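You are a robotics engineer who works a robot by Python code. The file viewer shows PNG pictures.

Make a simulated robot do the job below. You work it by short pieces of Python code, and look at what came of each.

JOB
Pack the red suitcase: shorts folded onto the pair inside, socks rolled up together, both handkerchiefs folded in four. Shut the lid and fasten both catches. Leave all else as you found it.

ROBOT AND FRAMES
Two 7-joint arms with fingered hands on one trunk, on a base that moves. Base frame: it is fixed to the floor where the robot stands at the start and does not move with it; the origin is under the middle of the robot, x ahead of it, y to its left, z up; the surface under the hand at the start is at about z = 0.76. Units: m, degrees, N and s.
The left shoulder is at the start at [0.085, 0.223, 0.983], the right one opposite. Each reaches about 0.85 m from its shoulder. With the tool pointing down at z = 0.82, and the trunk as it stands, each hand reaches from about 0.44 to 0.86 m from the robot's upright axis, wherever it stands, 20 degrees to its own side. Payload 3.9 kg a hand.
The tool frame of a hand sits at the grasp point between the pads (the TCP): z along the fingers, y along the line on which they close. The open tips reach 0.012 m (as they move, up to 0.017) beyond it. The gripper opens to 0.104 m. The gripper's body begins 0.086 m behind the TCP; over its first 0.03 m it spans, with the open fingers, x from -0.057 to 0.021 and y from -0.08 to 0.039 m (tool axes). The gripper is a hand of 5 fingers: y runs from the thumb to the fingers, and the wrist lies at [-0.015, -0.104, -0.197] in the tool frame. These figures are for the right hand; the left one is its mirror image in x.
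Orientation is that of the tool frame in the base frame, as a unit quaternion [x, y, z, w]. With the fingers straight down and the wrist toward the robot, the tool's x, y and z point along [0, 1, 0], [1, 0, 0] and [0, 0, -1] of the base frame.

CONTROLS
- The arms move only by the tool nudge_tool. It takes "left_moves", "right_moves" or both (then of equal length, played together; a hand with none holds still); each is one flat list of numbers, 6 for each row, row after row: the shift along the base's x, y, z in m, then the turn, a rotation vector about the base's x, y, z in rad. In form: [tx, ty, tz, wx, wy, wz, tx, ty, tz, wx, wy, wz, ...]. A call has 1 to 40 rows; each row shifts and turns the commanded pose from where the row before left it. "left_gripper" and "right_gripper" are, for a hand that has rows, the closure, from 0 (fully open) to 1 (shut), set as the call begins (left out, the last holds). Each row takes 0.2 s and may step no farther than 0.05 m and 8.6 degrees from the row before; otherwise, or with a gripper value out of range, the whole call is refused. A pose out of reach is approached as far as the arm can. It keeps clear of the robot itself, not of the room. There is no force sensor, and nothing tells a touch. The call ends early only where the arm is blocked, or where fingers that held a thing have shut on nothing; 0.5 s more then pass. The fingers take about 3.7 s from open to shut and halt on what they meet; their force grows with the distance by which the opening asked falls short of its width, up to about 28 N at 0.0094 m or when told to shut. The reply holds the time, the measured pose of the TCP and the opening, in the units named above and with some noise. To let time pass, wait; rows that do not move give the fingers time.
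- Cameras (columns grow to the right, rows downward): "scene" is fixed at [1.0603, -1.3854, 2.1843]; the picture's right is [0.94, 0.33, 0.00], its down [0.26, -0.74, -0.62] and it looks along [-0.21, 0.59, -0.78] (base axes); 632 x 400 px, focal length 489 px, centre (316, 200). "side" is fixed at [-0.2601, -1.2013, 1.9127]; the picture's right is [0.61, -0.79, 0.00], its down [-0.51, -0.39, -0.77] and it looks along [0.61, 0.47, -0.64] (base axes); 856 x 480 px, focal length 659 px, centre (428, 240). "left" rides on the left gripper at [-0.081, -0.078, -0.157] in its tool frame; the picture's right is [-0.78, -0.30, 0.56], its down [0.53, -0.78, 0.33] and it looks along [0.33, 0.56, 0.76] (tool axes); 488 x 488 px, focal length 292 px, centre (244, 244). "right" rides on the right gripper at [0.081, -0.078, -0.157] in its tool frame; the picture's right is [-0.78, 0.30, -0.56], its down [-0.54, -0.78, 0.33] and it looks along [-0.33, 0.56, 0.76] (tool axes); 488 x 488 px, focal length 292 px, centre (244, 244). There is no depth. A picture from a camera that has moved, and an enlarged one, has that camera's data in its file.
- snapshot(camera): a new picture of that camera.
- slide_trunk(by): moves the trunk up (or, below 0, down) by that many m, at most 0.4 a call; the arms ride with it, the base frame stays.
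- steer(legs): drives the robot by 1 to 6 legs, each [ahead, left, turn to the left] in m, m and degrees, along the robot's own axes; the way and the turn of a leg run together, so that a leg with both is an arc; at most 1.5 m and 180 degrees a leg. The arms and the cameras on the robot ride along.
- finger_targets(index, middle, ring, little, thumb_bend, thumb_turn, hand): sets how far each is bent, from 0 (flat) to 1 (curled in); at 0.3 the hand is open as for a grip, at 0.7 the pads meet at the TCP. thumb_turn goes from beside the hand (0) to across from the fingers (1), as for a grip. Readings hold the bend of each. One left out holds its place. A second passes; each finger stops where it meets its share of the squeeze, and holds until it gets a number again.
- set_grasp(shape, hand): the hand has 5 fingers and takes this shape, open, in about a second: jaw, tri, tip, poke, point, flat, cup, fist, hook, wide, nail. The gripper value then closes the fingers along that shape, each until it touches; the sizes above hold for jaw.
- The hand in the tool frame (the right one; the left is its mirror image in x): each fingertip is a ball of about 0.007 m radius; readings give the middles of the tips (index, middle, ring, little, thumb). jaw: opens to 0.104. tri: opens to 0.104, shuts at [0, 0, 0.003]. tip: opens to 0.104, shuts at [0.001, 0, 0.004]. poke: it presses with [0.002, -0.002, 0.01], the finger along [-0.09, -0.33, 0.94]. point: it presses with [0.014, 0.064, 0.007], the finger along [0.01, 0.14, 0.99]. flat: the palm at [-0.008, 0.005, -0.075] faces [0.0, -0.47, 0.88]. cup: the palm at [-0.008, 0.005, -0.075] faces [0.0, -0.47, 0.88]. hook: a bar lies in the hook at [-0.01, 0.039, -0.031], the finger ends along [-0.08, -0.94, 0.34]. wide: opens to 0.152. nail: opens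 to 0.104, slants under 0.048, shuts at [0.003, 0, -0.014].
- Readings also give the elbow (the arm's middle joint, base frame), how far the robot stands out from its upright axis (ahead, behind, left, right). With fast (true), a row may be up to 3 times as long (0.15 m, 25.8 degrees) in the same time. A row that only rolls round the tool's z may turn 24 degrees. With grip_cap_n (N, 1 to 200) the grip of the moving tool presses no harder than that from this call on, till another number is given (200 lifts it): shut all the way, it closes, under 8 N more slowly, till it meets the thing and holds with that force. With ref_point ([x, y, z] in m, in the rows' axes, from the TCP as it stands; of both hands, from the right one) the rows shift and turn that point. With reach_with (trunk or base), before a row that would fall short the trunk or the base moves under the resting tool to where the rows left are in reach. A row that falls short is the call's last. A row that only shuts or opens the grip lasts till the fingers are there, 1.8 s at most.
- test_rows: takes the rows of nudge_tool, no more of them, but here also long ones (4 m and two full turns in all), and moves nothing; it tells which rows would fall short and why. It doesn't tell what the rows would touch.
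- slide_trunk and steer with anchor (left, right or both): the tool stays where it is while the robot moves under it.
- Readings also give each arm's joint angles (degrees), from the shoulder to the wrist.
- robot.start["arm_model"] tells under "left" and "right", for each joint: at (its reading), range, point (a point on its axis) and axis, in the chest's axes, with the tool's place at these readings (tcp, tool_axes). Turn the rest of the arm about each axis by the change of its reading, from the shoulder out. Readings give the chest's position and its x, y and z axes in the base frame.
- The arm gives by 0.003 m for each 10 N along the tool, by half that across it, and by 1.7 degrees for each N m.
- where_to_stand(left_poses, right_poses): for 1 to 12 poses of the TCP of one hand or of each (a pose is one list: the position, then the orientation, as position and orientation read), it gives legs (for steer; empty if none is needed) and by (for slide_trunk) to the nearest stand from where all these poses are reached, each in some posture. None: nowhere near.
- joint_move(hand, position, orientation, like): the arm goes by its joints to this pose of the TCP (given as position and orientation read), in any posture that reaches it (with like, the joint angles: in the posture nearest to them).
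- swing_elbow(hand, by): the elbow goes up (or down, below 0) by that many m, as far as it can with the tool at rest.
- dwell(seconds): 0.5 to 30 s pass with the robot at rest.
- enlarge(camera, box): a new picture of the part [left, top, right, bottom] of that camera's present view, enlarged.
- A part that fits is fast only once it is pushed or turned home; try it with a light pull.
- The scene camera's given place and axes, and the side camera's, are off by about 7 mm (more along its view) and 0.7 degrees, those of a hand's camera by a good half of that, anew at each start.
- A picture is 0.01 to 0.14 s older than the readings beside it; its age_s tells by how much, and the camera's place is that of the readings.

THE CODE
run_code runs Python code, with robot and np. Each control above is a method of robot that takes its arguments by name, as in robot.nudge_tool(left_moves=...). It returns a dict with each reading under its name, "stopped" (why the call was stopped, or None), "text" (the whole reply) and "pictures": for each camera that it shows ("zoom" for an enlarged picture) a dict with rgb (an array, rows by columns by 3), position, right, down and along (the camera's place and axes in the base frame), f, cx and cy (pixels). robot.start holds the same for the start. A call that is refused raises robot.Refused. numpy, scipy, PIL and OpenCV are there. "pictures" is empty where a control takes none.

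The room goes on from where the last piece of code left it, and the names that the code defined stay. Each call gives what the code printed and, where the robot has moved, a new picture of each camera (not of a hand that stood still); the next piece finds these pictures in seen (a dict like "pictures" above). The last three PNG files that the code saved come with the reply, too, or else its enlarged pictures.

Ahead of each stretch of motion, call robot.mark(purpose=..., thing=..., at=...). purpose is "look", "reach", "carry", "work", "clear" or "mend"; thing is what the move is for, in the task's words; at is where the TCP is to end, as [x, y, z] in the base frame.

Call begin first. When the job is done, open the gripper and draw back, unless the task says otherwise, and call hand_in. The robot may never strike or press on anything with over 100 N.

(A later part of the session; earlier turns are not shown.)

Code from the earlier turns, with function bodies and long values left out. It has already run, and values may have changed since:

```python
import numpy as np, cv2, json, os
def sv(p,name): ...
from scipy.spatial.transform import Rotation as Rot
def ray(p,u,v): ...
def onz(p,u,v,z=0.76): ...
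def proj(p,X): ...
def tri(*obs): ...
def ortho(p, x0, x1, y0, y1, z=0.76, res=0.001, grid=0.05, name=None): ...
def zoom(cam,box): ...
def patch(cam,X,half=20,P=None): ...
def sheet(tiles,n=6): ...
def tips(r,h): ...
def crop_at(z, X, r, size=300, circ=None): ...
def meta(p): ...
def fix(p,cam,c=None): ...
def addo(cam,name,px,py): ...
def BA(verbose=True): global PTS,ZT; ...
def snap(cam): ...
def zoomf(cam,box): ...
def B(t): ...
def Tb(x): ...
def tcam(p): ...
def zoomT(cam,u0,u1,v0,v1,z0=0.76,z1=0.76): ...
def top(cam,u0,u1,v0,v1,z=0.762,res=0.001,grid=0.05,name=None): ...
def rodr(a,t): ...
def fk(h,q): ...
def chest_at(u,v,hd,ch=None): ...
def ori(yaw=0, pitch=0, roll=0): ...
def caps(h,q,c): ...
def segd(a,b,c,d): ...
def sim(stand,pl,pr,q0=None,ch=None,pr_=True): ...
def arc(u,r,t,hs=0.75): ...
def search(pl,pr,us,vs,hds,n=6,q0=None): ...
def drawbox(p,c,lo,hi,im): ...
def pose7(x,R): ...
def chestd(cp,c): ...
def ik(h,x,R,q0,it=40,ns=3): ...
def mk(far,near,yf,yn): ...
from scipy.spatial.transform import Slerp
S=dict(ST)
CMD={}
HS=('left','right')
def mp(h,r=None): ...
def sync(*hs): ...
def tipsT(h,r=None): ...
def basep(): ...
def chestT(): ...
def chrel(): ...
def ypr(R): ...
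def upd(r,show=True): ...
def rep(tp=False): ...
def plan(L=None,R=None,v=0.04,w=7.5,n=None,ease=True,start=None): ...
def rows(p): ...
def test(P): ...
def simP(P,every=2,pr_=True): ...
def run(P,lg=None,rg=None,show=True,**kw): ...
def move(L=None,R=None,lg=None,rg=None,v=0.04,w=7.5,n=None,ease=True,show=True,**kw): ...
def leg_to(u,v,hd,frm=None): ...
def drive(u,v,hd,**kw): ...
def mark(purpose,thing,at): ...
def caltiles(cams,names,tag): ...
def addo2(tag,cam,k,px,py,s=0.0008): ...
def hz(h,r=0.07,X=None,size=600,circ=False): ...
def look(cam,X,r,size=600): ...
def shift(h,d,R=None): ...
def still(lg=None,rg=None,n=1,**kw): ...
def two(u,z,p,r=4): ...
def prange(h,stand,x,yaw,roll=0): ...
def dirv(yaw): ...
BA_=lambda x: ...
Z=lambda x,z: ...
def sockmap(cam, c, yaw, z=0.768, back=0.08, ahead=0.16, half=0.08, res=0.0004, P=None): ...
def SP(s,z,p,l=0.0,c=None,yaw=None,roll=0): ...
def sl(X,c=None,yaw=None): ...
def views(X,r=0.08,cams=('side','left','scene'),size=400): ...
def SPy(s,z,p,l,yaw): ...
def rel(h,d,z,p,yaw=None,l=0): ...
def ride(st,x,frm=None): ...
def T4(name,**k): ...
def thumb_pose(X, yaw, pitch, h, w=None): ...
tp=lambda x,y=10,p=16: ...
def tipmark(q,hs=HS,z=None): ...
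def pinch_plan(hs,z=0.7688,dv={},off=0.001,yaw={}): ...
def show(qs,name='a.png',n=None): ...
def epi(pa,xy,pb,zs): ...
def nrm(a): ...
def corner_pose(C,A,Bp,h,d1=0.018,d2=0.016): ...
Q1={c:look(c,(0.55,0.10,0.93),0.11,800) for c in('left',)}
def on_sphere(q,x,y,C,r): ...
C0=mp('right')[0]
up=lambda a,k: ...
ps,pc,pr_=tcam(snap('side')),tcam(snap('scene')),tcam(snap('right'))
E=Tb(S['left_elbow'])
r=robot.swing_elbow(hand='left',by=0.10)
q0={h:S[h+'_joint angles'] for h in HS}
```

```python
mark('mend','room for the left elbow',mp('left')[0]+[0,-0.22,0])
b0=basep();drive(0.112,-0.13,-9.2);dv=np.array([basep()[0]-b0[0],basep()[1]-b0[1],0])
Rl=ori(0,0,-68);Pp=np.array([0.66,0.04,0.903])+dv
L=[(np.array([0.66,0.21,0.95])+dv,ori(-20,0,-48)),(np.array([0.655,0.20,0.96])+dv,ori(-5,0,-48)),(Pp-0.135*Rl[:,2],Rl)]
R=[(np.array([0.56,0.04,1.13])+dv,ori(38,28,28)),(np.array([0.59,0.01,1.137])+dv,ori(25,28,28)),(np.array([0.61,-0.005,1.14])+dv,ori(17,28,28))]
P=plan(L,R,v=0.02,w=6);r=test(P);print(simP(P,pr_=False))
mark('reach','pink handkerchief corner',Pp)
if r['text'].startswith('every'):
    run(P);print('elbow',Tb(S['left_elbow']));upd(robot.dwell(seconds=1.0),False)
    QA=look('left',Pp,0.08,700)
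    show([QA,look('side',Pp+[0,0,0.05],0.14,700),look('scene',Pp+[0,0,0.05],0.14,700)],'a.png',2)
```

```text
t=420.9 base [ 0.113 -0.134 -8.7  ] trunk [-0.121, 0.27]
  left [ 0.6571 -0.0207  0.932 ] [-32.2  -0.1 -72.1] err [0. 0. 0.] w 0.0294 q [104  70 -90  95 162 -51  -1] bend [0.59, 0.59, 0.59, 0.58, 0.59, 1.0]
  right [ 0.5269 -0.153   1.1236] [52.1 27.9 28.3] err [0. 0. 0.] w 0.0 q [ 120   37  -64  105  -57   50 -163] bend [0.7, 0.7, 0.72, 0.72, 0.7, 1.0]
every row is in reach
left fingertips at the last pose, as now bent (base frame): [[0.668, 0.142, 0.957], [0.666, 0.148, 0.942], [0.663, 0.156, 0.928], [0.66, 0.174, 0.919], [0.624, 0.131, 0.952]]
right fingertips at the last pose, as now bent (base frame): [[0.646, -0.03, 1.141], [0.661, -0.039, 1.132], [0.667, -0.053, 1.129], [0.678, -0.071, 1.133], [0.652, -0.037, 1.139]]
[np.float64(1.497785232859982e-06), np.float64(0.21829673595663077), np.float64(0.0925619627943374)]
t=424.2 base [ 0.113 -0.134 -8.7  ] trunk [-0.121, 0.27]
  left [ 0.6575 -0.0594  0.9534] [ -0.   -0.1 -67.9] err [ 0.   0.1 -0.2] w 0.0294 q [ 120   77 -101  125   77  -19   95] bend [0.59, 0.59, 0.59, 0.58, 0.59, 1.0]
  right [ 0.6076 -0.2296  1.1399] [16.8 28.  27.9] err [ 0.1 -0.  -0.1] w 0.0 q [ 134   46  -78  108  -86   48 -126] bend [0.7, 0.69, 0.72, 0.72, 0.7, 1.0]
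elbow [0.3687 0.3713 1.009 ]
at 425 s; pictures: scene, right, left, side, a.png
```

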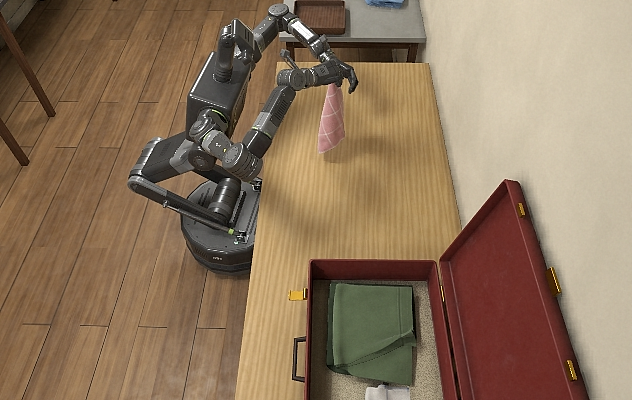

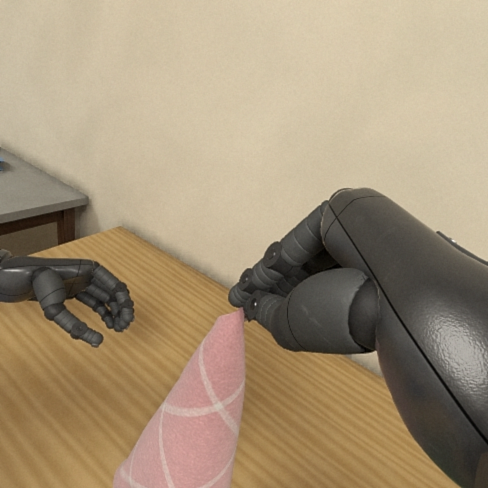

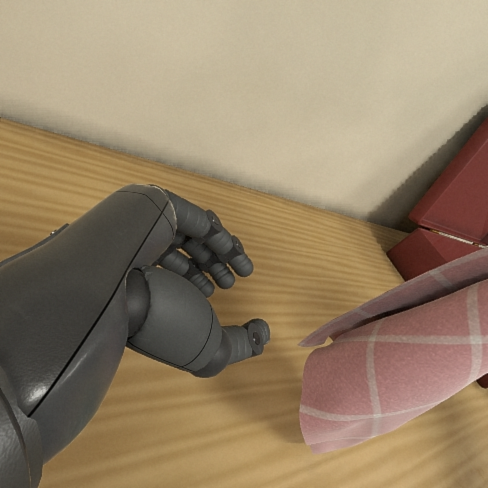

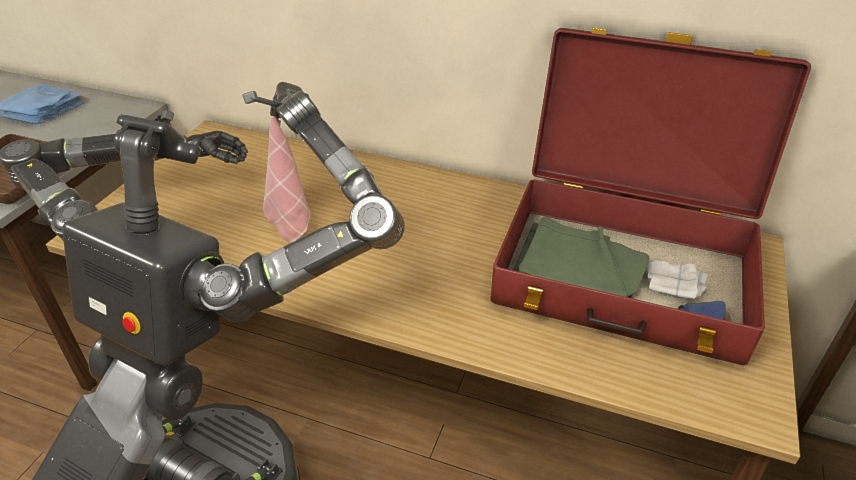

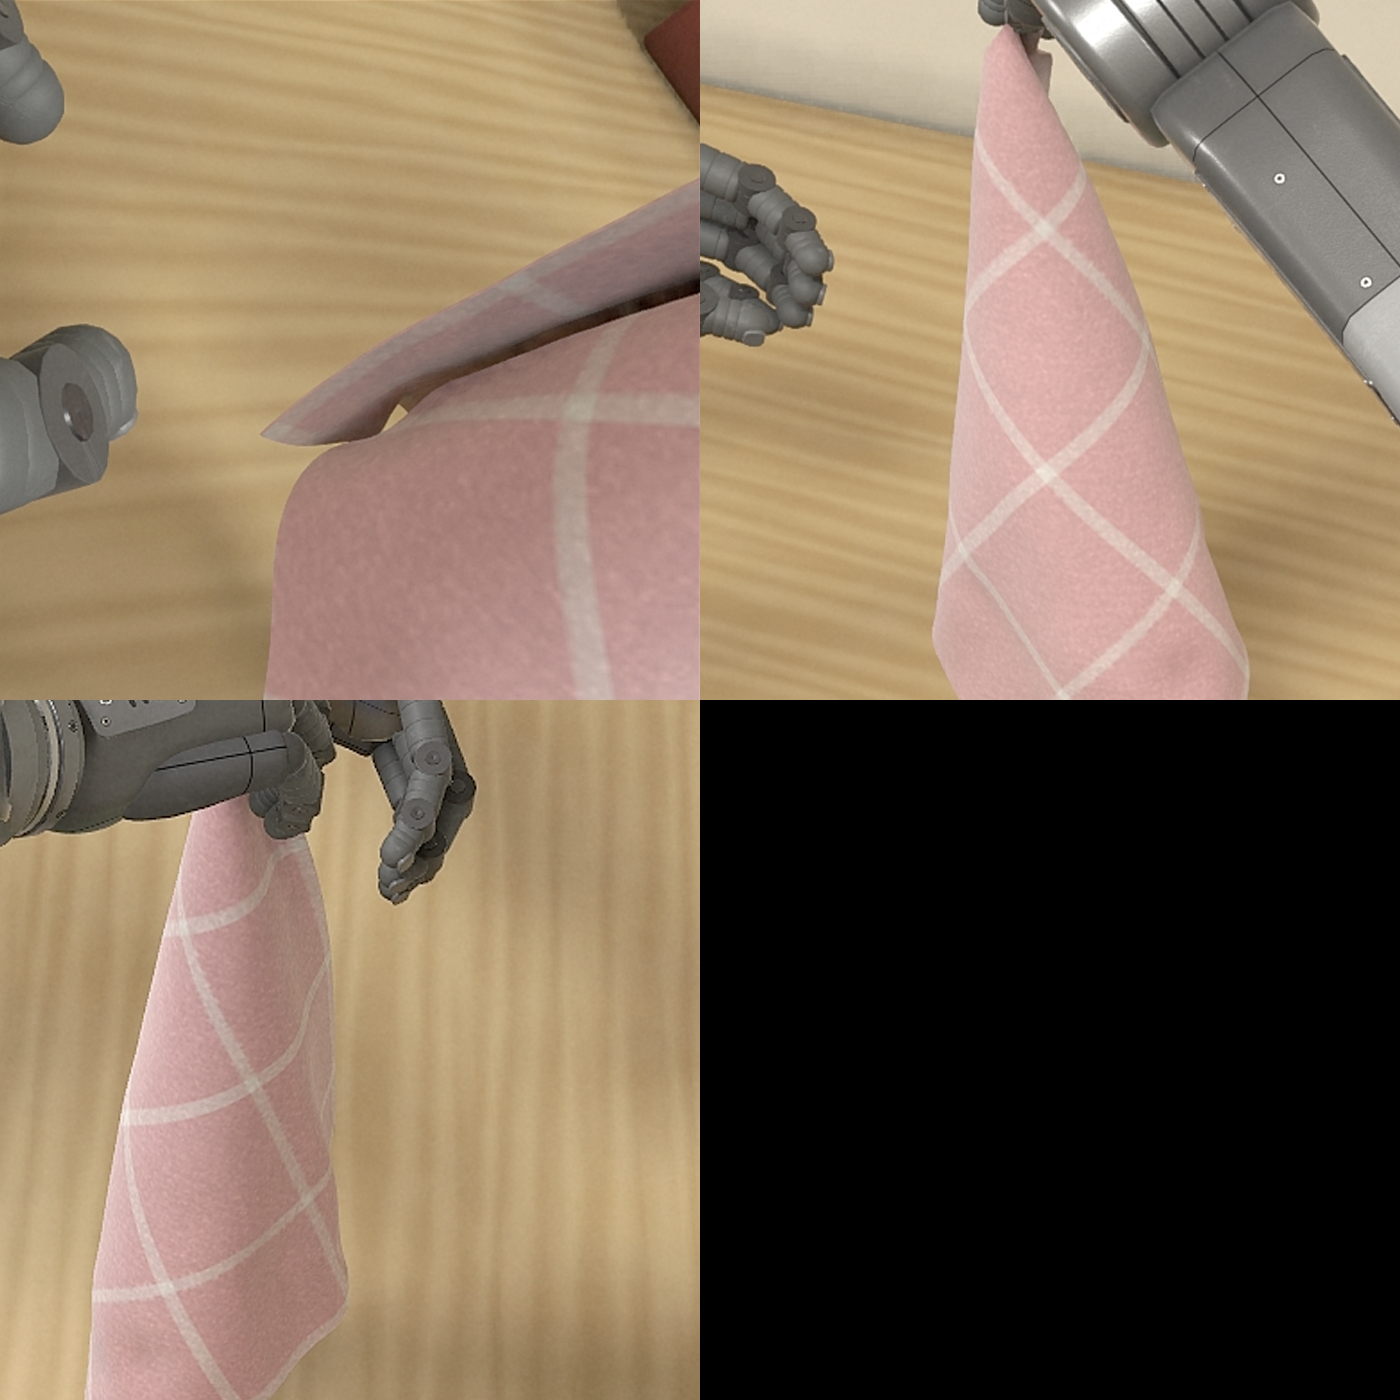

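```python
def moved(q,x0,x1,dy):
    Rz=Rot.from_euler('z',dy,degrees=True).as_matrix();o=dict(q)
    o['position']=Rz@(np.array(q['position'])-x0)+x1
    for k in('right','down','along'): o[k]=Rz@np.array(q[k])
    return o
x1=mp('right')[0];Qm=moved(Q1['left'],C0,x1,16.8-52.2)
c,_=t_=tri((Qm,232,597),(QA,260,435));print('P1',t_,np.linalg.norm(c-x1))
t2=tri((Qm,424,482),(QA,505,277));print('3/4',t2,np.linalg.norm(t2[0]-x1))
print(on_sphere(QA,260,435,x1,0.262))
for o in epi(Qm,(200,440),QA,(0.87,0.88,0.89,0.9)): print(o)
for o in epi(Qm,(157,378),QA,(0.86,0.87,0.88,0.89,0.9)): print(o)
for o in epi(Qm,(380,390),QA,(0.92,0.93,0.94,0.95)): print(o)
for o in epi(Qm,(530,565),QA,(0.92,0.93,0.94,0.95)): print(o)
```

```text
P1 (array([ 0.6494, -0.1805,  0.8768]), [0.0045622608878485805, 0.004562260887848478]) 0.2708905549978022
3/4 (array([ 0.6521, -0.1885,  0.9478]), [0.002511324294669284, 0.0025113242946693355]) 0.20150625838921943
([array([0.591, 0.016, 1.053]), array([ 0.645, -0.159,  0.89 ])], np.float64(0.015001853664243153))
(0.87, array([ 0.639, -0.238,  0.87 ]), array([431., 465.]))
(0.88, array([ 0.65, -0.23,  0.88]), array([418., 408.]))
(0.89, array([ 0.662, -0.222,  0.89 ]), array([406., 350.]))
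(0.9, array([ 0.673, -0.214,  0.9  ]), array([392., 290.]))
(0.86, array([ 0.645, -0.264,  0.86 ]), array([454., 450.]))
(0.87, array([ 0.655, -0.255,  0.87 ]), array([442., 400.]))
(0.88, array([ 0.666, -0.246,  0.88 ]), array([429., 348.]))
(0.89, array([ 0.677, -0.238,  0.89 ]), array([417., 295.]))
(0.9, array([ 0.688, -0.229,  0.9  ]), array([404., 241.]))
(0.92, array([ 0.605, -0.245,  0.92 ]), array([679., 520.]))
(0.93, array([ 0.622, -0.234,  0.93 ]), array([645., 430.]))
(0.94, array([ 0.64 , -0.223,  0.94 ]), array([611., 339.]))
(0.95, array([ 0.657, -0.213,  0.95 ]), array([576., 246.]))
(0.92, array([ 0.553, -0.203,  0.92 ]), array([725., 830.]))
(0.93, array([ 0.574, -0.195,  0.93 ]), array([682., 699.]))
(0.94, array([ 0.595, -0.187,  0.94 ]), array([638., 570.]))
(0.95, array([ 0.616, -0.179,  0.95 ]), array([595., 443.]))
at 425 s; pictures: none, as the robot has not moved
```

```python
Rl=ori(0,0,-72);G=np.array([0.654,-0.197,0.896])
P=plan(L=[(G-0.05*Rl[:,2],Rl)],v=0.018);r=test(P);print(simP(P,pr_=False))
run(P,lg=0.79);print('elbow',Tb(S['left_elbow']))
QB=look('left',G,0.05,700)
show([QB,look('side',G,0.09,700),look('scene',G,0.09,700)],'a.png',2)
```

```text
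every row is in reach
left fingertips at the last pose, as now bent (base frame): [[0.692, 0.055, 0.916], [0.69, 0.06, 0.9], [0.688, 0.068, 0.885], [0.684, 0.084, 0.875], [0.648, 0.044, 0.91]]
[np.float64(5.200465514119083e-07), np.float64(0.19706730841458103), np.float64(0.11622864105537575)]
t=430.4 base [ 0.113 -0.134 -8.7  ] trunk [-0.121, 0.27]
  left [ 0.6541 -0.1498  0.9118] [ -0.1  -0.1 -71.8] err [ 0.1 -0.4  0.3] w 0.0243 q [ 95  62 -84 126  31 -26 135] bend [0.62, 0.61, 0.61, 0.61, 0.61, 1.0]
  right [ 0.607  -0.2308  1.1398] [16.9 28.1 27.9] err [-0.4 -1.2 -0.2] w 0.0 q [ 134   46  -78  108  -86   48 -126] bend [0.7, 0.69, 0.72, 0.72, 0.7, 1.0]
elbow [0.4391 0.325  0.961 ]
at 431 s; pictures: scene, left, side, a.png
```

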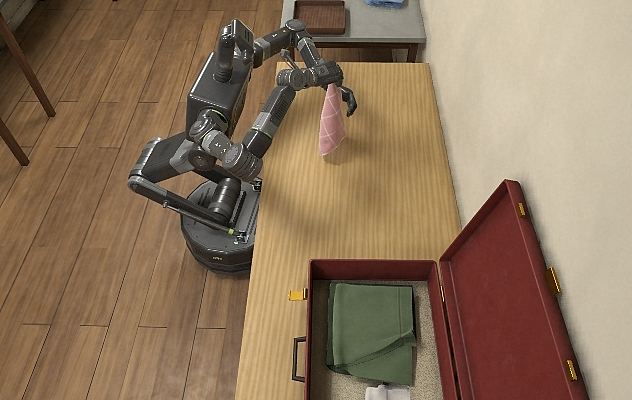

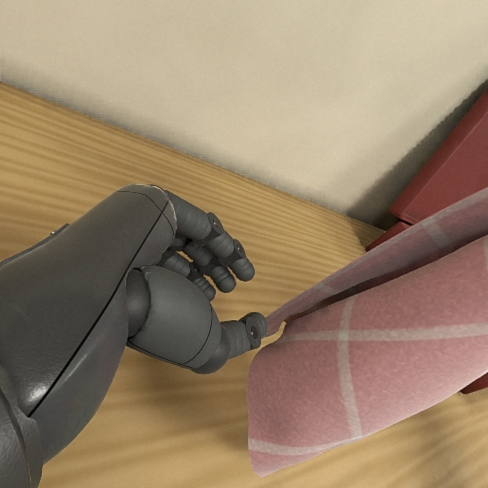

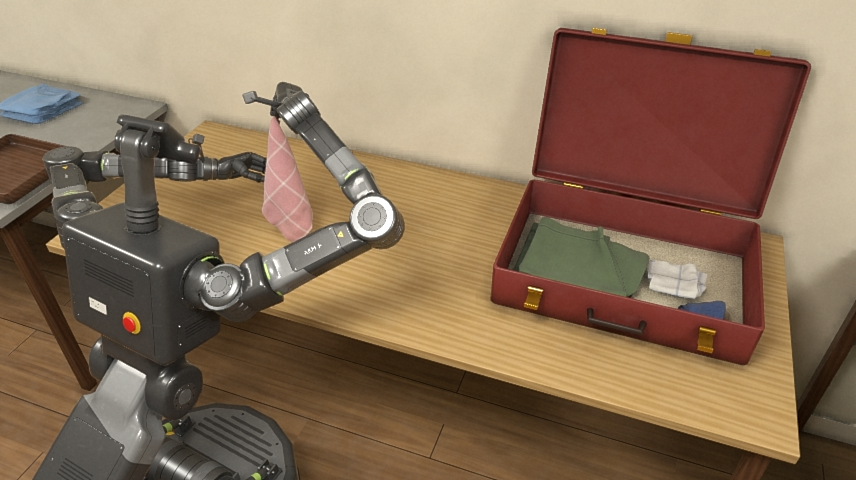

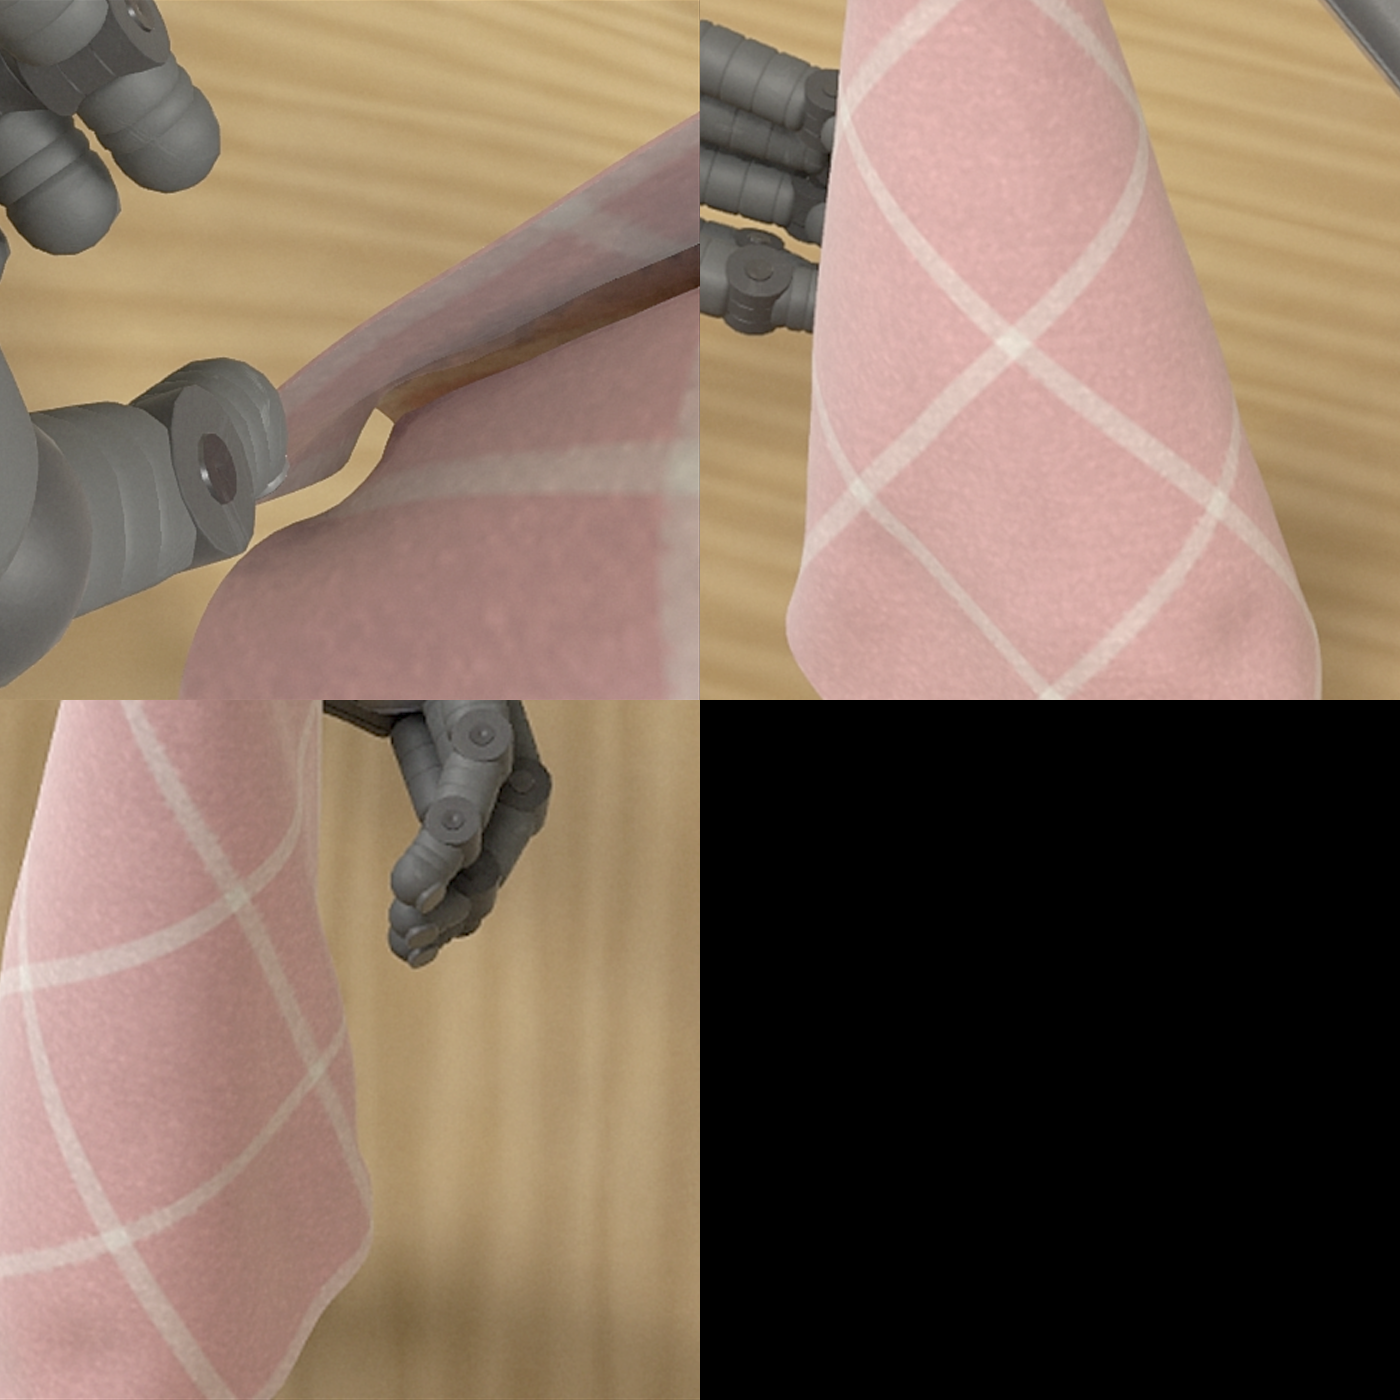

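```python
QB2=look('left',G,0.05,700)
print(tri((QA,505,277),(QB,568,200)),tri((QA,400,403),(QB,376,408)))
for X in [(0.650,-0.178,0.879),(0.651,-0.183,0.90),(0.652,-0.188,0.948)]: print(X,proj(QB,X))
print(tipsT('left'))
show([QB,QB2],'a.png')
```

```text
(array([ 0.6633, -0.2219,  0.9248]), [0.0004464743364959002, 0.000446474336495876]) (array([ 0.6437, -0.1933,  0.9012]), [0.0014248415196850286, 0.001424841519685053])
(0.65, -0.178, 0.879) [188.9048 432.9361]
(0.651, -0.183, 0.9) [304.5591 354.5177]
(0.652, -0.188, 0.948) [577.1236 155.4983]
[[ 0.673  -0.154   0.9169]
 [ 0.6718 -0.1508  0.9002]
 [ 0.6727 -0.1426  0.8858]
 [ 0.6745 -0.1249  0.8746]
 [ 0.6353 -0.1523  0.9111]]
at 431 s; pictures: a.png
```

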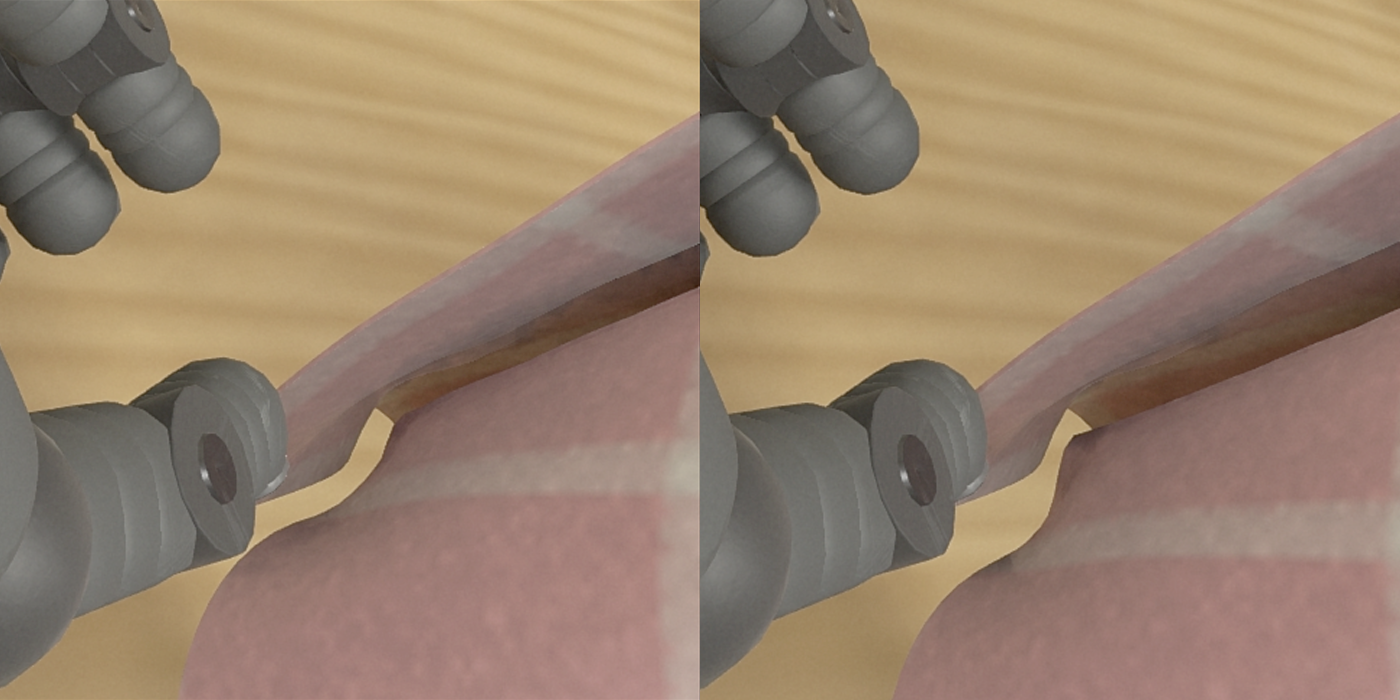

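```python
G=np.array([0.649,-0.197,0.896])
move(L=[(G-0.035*Rl[:,2],Rl),(G,Rl)],v=0.012)
QC=look('left',G,0.045,700)
show([QC,look('scene',G,0.07,700)],'a.png',2)
```

```text
t=432.5 base [ 0.113 -0.134 -8.7  ] trunk [-0.121, 0.27]
  left [ 0.6495 -0.1978  0.8961] [ -0.1  -0.1 -71.8] err [ 0.5 -0.8  0.1] w 0.0243 q [ 91  53 -82 125  22 -33 141] bend [0.62, 0.61, 0.61, 0.61, 0.61, 1.0]
  right [ 0.6077 -0.231   1.14  ] [16.9 28.1 28. ] err [ 0.2 -1.4  0. ] w 0.0 q [ 134   46  -78  108  -86   48 -126] bend [0.7, 0.69, 0.72, 0.72, 0.7, 1.0]
at 433 s; pictures: scene, left, side, a.png
```

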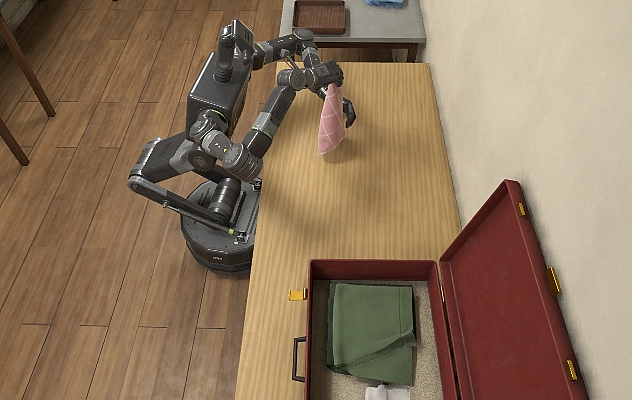

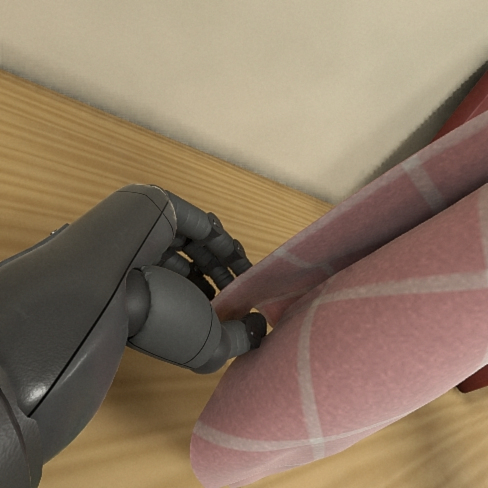

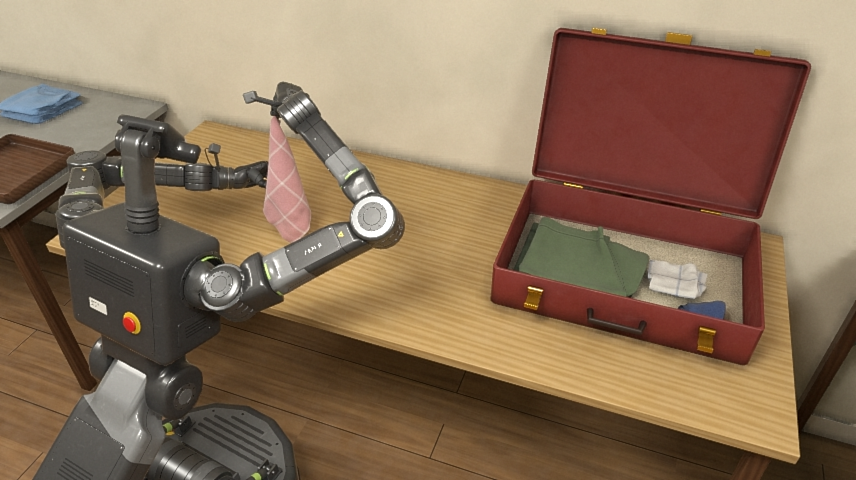

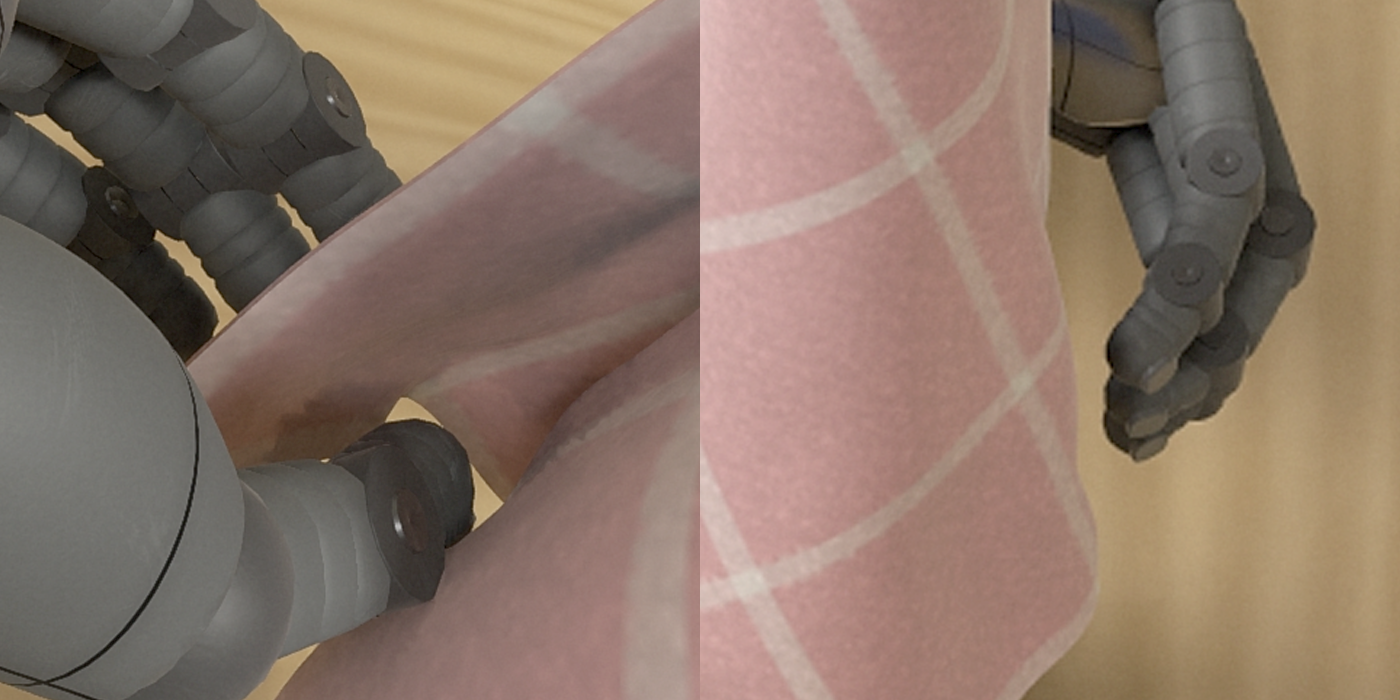

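```python
import inspect
mark("reach","pink handkerchief",mp('left')[0] if isinstance(mp('left'),tuple) else [0.6495,-0.198,0.896])
try:
    r=still(lg=1)
except RuntimeError as e:
    print('ERR',e)
print(mp('left'),mp('right'))
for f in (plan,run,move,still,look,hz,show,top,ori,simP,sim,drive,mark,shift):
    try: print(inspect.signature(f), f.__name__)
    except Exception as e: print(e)
```

```text
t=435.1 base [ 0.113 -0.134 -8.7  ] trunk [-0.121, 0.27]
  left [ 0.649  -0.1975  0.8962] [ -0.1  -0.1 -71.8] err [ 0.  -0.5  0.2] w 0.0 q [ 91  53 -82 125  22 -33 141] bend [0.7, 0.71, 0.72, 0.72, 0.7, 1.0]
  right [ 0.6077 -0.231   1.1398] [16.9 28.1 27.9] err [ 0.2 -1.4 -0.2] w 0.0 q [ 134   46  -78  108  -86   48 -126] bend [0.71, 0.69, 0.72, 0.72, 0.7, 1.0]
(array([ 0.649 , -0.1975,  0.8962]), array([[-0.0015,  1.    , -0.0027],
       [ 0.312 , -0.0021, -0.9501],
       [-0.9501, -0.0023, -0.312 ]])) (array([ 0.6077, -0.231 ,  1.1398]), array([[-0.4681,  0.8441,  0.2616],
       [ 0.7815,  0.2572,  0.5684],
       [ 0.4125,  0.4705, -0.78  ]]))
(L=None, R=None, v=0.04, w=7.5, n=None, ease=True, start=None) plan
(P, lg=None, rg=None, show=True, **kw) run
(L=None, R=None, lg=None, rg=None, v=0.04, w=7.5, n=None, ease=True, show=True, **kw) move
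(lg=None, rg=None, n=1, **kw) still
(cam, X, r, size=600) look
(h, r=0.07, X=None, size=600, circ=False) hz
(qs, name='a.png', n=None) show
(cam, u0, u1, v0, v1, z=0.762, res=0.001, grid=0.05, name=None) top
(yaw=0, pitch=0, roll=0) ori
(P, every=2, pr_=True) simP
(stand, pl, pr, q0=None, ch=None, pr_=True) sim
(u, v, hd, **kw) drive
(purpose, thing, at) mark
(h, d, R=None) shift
at 435 s; pictures: scene, left, side
```

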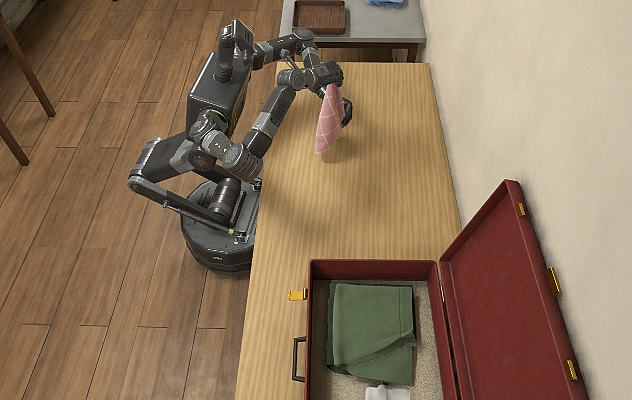

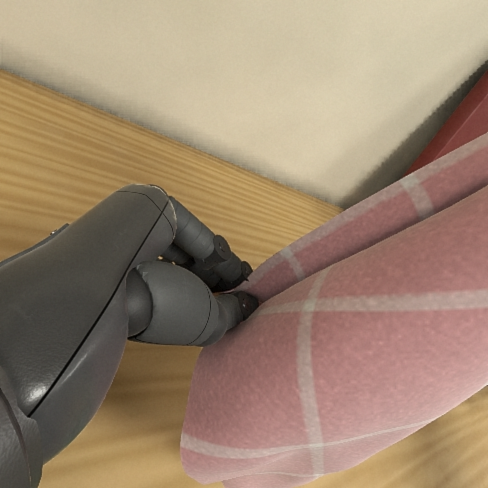

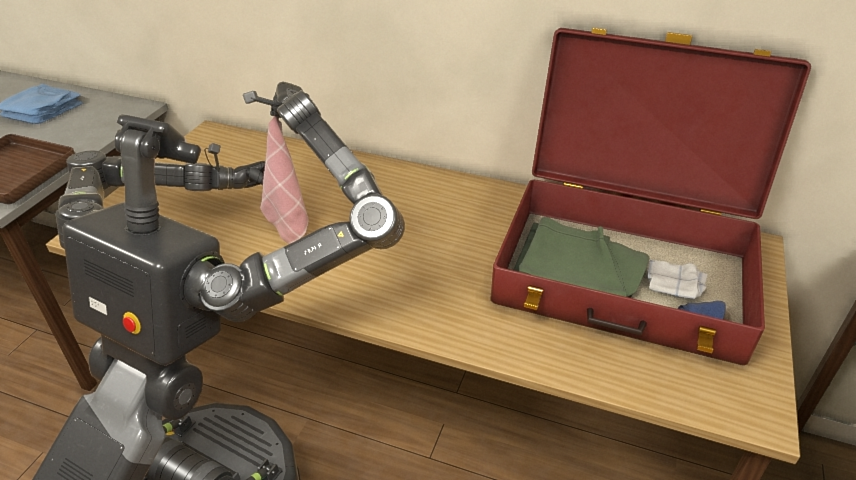

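```python
a=hz('left',0.06)
b=look('side',mp('left')[0],0.1)
c=look('scene',mp('left')[0],0.1)
show([a,b,c],'a.png')
```

```text
at 437 s; pictures: a.png
```

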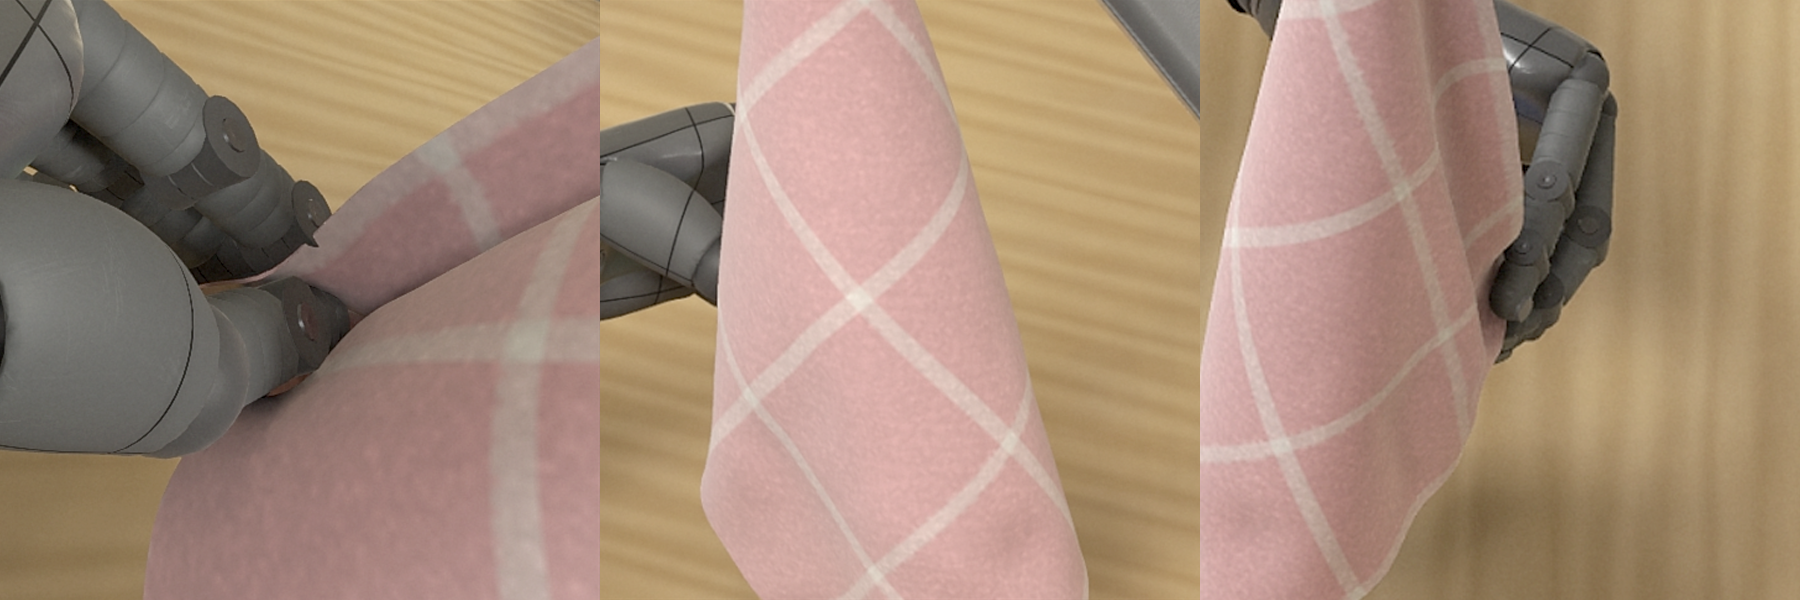

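```python
def lay(c,a,s,z,sep=0.238,Lo=(0,0,-8),Ro=(70,45,0)):
    d=np.array([np.cos(np.radians(a)),np.sin(np.radians(a)),0]);l=np.array([-d[1],d[0],0]);m=np.array([c[0],c[1],z])+s*d
    return (m+l*sep/2,ori(a+Lo[0],Lo[1],Lo[2])),(m-l*sep/2,ori(a+Ro[0],Ro[1],Ro[2]))
def spread(c,a,Lo,Ro,z=1.06,s=0.0):
    L1,R1=lay(c,a,s,z,Lo=Lo,Ro=Ro);L0=CMD['left'];R0=CMD['right']
    Ls=[];Rs=[]
    m0=(L0[0]+R0[0])/2;m1=(L1[0]+R1[0])/2;e0=L0[0]-R0[0];e1=L1[0]-R1[0]
    for f in (0.25,0.5,0.75,1):
        e=nrm((1-f)*nrm(e0)+f*nrm(e1))*({0.25:0.232,0.5:0.228,0.75:0.23,1:np.linalg.norm(e1)}[f]);m=m0+(m1-m0)*f
        Ls.append((m+e/2,Slerp([0,1],Rot.from_matrix([L0[1],L1[1]]))(f).as_matrix()));Rs.append((m-e/2,Slerp([0,1],Rot.from_matrix([R0[1],R1[1]]))(f).as_matrix()))
    return Ls,Rs
def whole(c,a,Lo,Ro):
    Ls,Rs=spread(c,a,Lo,Ro)
    for s,z in((0,1.01),(-0.1,1.0),(-0.2,0.9),(-0.1,0.87),(-0.04,0.79)):
        l,r=lay(c,a,s,z,Lo=Lo,Ro=Ro);Ls.append(l);Rs.append(r)
    return plan(Ls,Rs,v=0.045)
import time
t=time.time()
for c,a in (((0.78,-0.2),-15),((0.78,-0.25),-20),((0.8,-0.15),-20)):
    for Ro in ((70,45,0),(80,35,0),(60,40,0)):
        P=whole(c,a,(0,0,-8),Ro);print(c,a,Ro,np.round(simP(P,3,False),3))
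print(time.time()-t)
```

```text
(0.78, -0.2) -15 (70, 45, 0) [0.071 0.159 0.125]
(0.78, -0.2) -15 (80, 35, 0) [0.125 0.159 0.126]
(0.78, -0.2) -15 (60, 40, 0) [0.035 0.159 0.122]
(0.78, -0.25) -20 (70, 45, 0) [0.065 0.158 0.125]
(0.78, -0.25) -20 (80, 35, 0) [0.108 0.157 0.126]
(0.78, -0.25) -20 (60, 40, 0) [0.027 0.158 0.118]
(0.8, -0.15) -20 (70, 45, 0) [0.036 0.158 0.124]
(0.8, -0.15) -20 (80, 35, 0) [0.083 0.157 0.125]
(0.8, -0.15) -20 (60, 40, 0) [0.    0.158 0.12 ]
0.9080352783203125
at 437 s; pictures: none, as the robot has not moved
```

```python
P=whole((0.8,-0.15),-20,(0,0,-8),(62,42,0));print(simP(P,2,True))
Ls,Rs=spread((0.8,-0.15),-20,(0,0,-8),(62,42,0))
print([np.round(l[0],3) for l in Ls],[np.round(l[0],3) for l in Rs])
r=test(P)
```

```text
0 L [ 96  54 -86 123  28 -30 136] 0.000 R [ 134   45  -78  107  -86   47 -128] 0.000 arms 0.162 cam-fing chest 0.124 elz 0.96 1.11
1 L [ 121   55 -105  114   63  -24  106] 0.000 R [ 131   45  -78  104  -87   44 -137] 0.000 arms 0.156 cam-fing chest 0.147 elz 1.04 1.10
2 L [ 133   52 -111  102   98  -30   67] 0.000 R [ 127   45  -78  102  -87   41 -147] 0.000 arms 0.164 cam-fing chest 0.173 elz 1.08 1.08
3 L [ 135   47 -107   87  109  -46   46] 0.000 R [ 123   45  -79   99  -87   37 -156] 0.000 arms 0.176 cam-fing chest 0.204 elz 1.10 1.07
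4 L [ 137   39 -106   70  113  -59   30] 0.000 R [ 118   42  -78   94  -86   33 -166] 0.000 arms 0.189 cam-fing chest 0.237 elz 1.12 1.05
5 L [ 138   27 -105   49  113  -71   13] 0.000 R [ 117   39  -80   91  -90   29 -170] 0.009 arms 0.194 cam-fing chest 0.245 elz 1.15 1.05
6 L [ 136   32 -108   60  110  -65   18] 0.000 R [ 117   41  -91   94  -90   18 -170] 0.003 arms 0.194 cam-fing chest 0.258 elz 1.13 1.04
7 L [ 144   47 -111   86  105  -64   30] 0.000 R [ 118   47  -89  114 -121   23 -136] 0.000 arms 0.195 cam-fing chest 0.200 elz 1.13 1.04
8 L [ 147   59 -114  106   98  -62   39] 0.000 R [ 107   50  -82  129 -142   34 -120] 0.000 arms 0.195 cam-fing chest 0.145 elz 1.11 1.00
9 L [ 146   67 -118  118   90  -59   44] 0.000 R [  90   49  -76  137 -157   41 -117] 0.000 arms 0.195 cam-fing chest 0.122 elz 1.08 0.93
10 L [ 139   57 -119  106   91  -51   42] 0.000 R [  88   49  -77  124 -151   29 -127] 0.000 arms 0.195 cam-fing chest 0.192 elz 1.09 0.93
11 L [ 131   48 -119   93   92  -45   38] 0.000 R [  88   46  -81  110 -147   17 -134] 0.000 arms 0.195 cam-fing chest 0.259 elz 1.08 0.92
12 L [ 124   43 -120   85   91  -39   37] 0.000 R [  83   43  -82  100 -148    9 -139] 0.000 arms 0.195 cam-fing chest 0.279 elz 1.06 0.90
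[np.float64(0.008807442000255284), np.float64(0.15558849681705628), np.float64(0.12225681054551618)]
[array([ 0.7  , -0.151,  0.926]), array([ 0.752, -0.102,  0.966]), array([ 0.798, -0.064,  1.016]), array([ 0.841, -0.038,  1.06 ])] [array([ 0.642, -0.244,  1.131]), array([ 0.676, -0.261,  1.112]), array([ 0.716, -0.268,  1.083]), array([ 0.759, -0.262,  1.06 ])]
right hand would fall short: row 11 (row 11: joint 7 at its end (1 is at the shoulder); short by 0.016 m and 2.0 degrees; another posture of the arm reaches the last pose; with reach_with the robot looks for a place from which the rows are in reach)
left fingertips at the last pose, as now bent (base frame): [[0.776, 0.211, 0.787], [0.775, 0.228, 0.784], [0.774, 0.245, 0.786], [0.778, 0.261, 0.796], [0.77, 0.219, 0.787]]
right fingertips at the last pose, as now bent (base frame): [[0.76, -0.014, 0.788], [0.778, -0.02, 0.788], [0.787, -0.034, 0.79], [0.796, -0.049, 0.801], [0.768, -0.02, 0.791]]
at 437 s; pictures: scene, side
```

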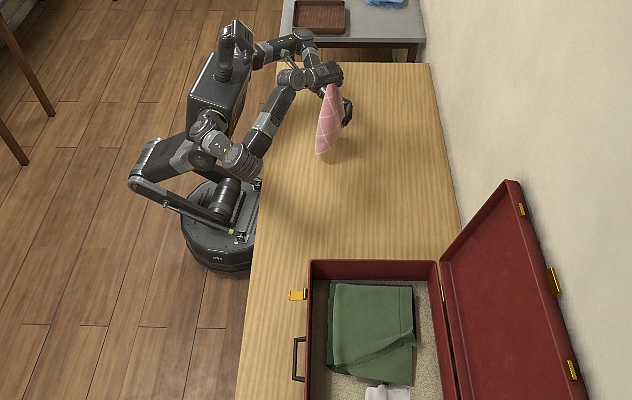

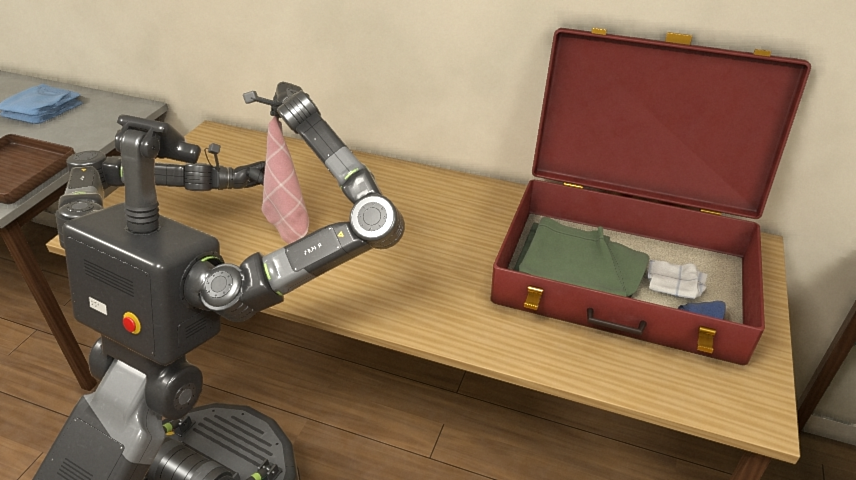

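```python
def whole2(c,a,Lo,Ro):
    Ls,Rs=spread(c,a,Lo,Ro)
    for s,z in((0,1.01),(-0.1,1.0),(-0.2,0.9),(-0.1,0.87),(-0.04,0.79)):
        l,r=lay(c,a,s,z,Lo=Lo,Ro=Ro);Ls.append(l);Rs.append(r)
    return plan(Ls,Rs,v=0.045)
def qtrace(P,h):
    c=chest_at(*basep(),ch=chrel());q=S[h+'_joint angles'];Q=[];E=[]
    for x,R in P[h]:
        q,e=ik(h,c[1].T@(np.array(x)-c[0]),c[1].T@R,q);Q.append(q);E.append(e)
    return np.array(Q),np.array(E)
res=[]
for c,a in (((0.79,-0.13),-20),((0.79,-0.13),-30),((0.78,-0.05),-20)):
  for y in (50,60,70):
    for p in (25,45,60):
      for ro in (-15,0,15):
        R=ori(y,p,ro);P=whole2(c,a,(0,0,-8),(y,p,ro));Q,E=qtrace(P,'right')
        res.append((R[1,2]+np.hypot(min(R[0,0],0),min(R[2,0],0))-abs(R[1,0]),c,a,(y,p,ro),E.max().round(3),abs(Q[:,6]).max().round(),abs(Q[:,4]).max().round(),Q[:,5].min().round(),R[:,2].round(2),R[:,0].round(2)))
res.sort(key=lambda t:-t[0])
for t in [t for t in res if t[4]<0.002 and t[5]<168][:14]: print(t)
```

```text
(np.float64(1.5135935007092323), (0.79, -0.13), -30, (60, 60, 15), np.float64(0.0), np.float64(162.0), np.float64(159.0), np.float64(-2.0), array([ 0.19,  0.85, -0.48]), array([-0.95,  0.29,  0.13]))
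(np.float64(1.5135935007092323), (0.78, -0.05), -20, (60, 60, 15), np.float64(0.0), np.float64(158.0), np.float64(153.0), np.float64(-10.0), array([ 0.19,  0.85, -0.48]), array([-0.95,  0.29,  0.13]))
(np.float64(1.411470158809613), (0.78, -0.05), -20, (70, 60, 0), np.float64(0.0), np.float64(162.0), np.float64(158.0), np.float64(-4.0), array([ 0.3 ,  0.81, -0.5 ]), array([-0.94,  0.34,  0.  ]))
(np.float64(1.3244692640906437), (0.79, -0.13), -30, (60, 45, 15), np.float64(0.0), np.float64(150.0), np.float64(161.0), np.float64(16.0), array([ 0.12,  0.72, -0.68]), array([-0.93,  0.32,  0.18]))
(np.float64(1.2621355018489142), (0.79, -0.13), -30, (70, 45, 0), np.float64(0.0), np.float64(156.0), np.float64(162.0), np.float64(22.0), array([ 0.24,  0.66, -0.71]), array([-0.94,  0.34,  0.  ]))
(np.float64(1.2420123658159778), (0.79, -0.13), -20, (50, 60, 15), np.float64(0.0), np.float64(158.0), np.float64(156.0), np.float64(-5.0), array([ 0.34,  0.81, -0.48]), array([-0.88,  0.45,  0.13]))
(np.float64(1.1160254037844382), (0.79, -0.13), -20, (60, 60, 0), np.float64(0.0), np.float64(163.0), np.float64(159.0), np.float64(0.0), array([ 0.43,  0.75, -0.5 ]), array([-0.87,  0.5 ,  0.  ]))
(np.float64(1.0664748793823176), (0.79, -0.13), -20, (50, 45, 15), np.float64(0.0), np.float64(159.0), np.float64(159.0), np.float64(11.0), array([ 0.24,  0.69, -0.68]), array([-0.86,  0.48,  0.18]))
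(np.float64(1.0664748793823176), (0.78, -0.05), -20, (50, 45, 15), np.float64(0.0), np.float64(159.0), np.float64(162.0), np.float64(23.0), array([ 0.24,  0.69, -0.68]), array([-0.86,  0.48,  0.18]))
(np.float64(0.9859080987130211), (0.79, -0.13), -30, (60, 25, 15), np.float64(0.0), np.float64(161.0), np.float64(138.0), np.float64(19.0), array([-0.02,  0.48, -0.88]), array([-0.89,  0.39,  0.23]))
(np.float64(0.9783978394802328), (0.79, -0.13), -20, (60, 45, 0), np.float64(0.0), np.float64(159.0), np.float64(160.0), np.float64(17.0), array([ 0.35,  0.61, -0.71]), array([-0.87,  0.5 ,  0.  ]))
(np.float64(0.9156280451568144), (0.79, -0.13), -20, (70, 45, -15), np.float64(0.0), np.float64(159.0), np.float64(161.0), np.float64(20.0), array([ 0.48,  0.55, -0.68]), array([-0.85,  0.5 , -0.18]))
(np.float64(0.7632480540194941), (0.79, -0.13), -30, (70, 25, -15), np.float64(0.0), np.float64(155.0), np.float64(157.0), np.float64(44.0), array([ 0.38,  0.3 , -0.88]), array([-0.87,  0.43, -0.23]))
(np.float64(0.7632480540194941), (0.78, -0.05), -20, (70, 25, -15), np.float64(0.0), np.float64(165.0), np.float64(153.0), np.float64(35.0), array([ 0.38,  0.3 , -0.88]), array([-0.87,  0.43, -0.23]))
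at 437 s; pictures: none, as the robot has not moved
```

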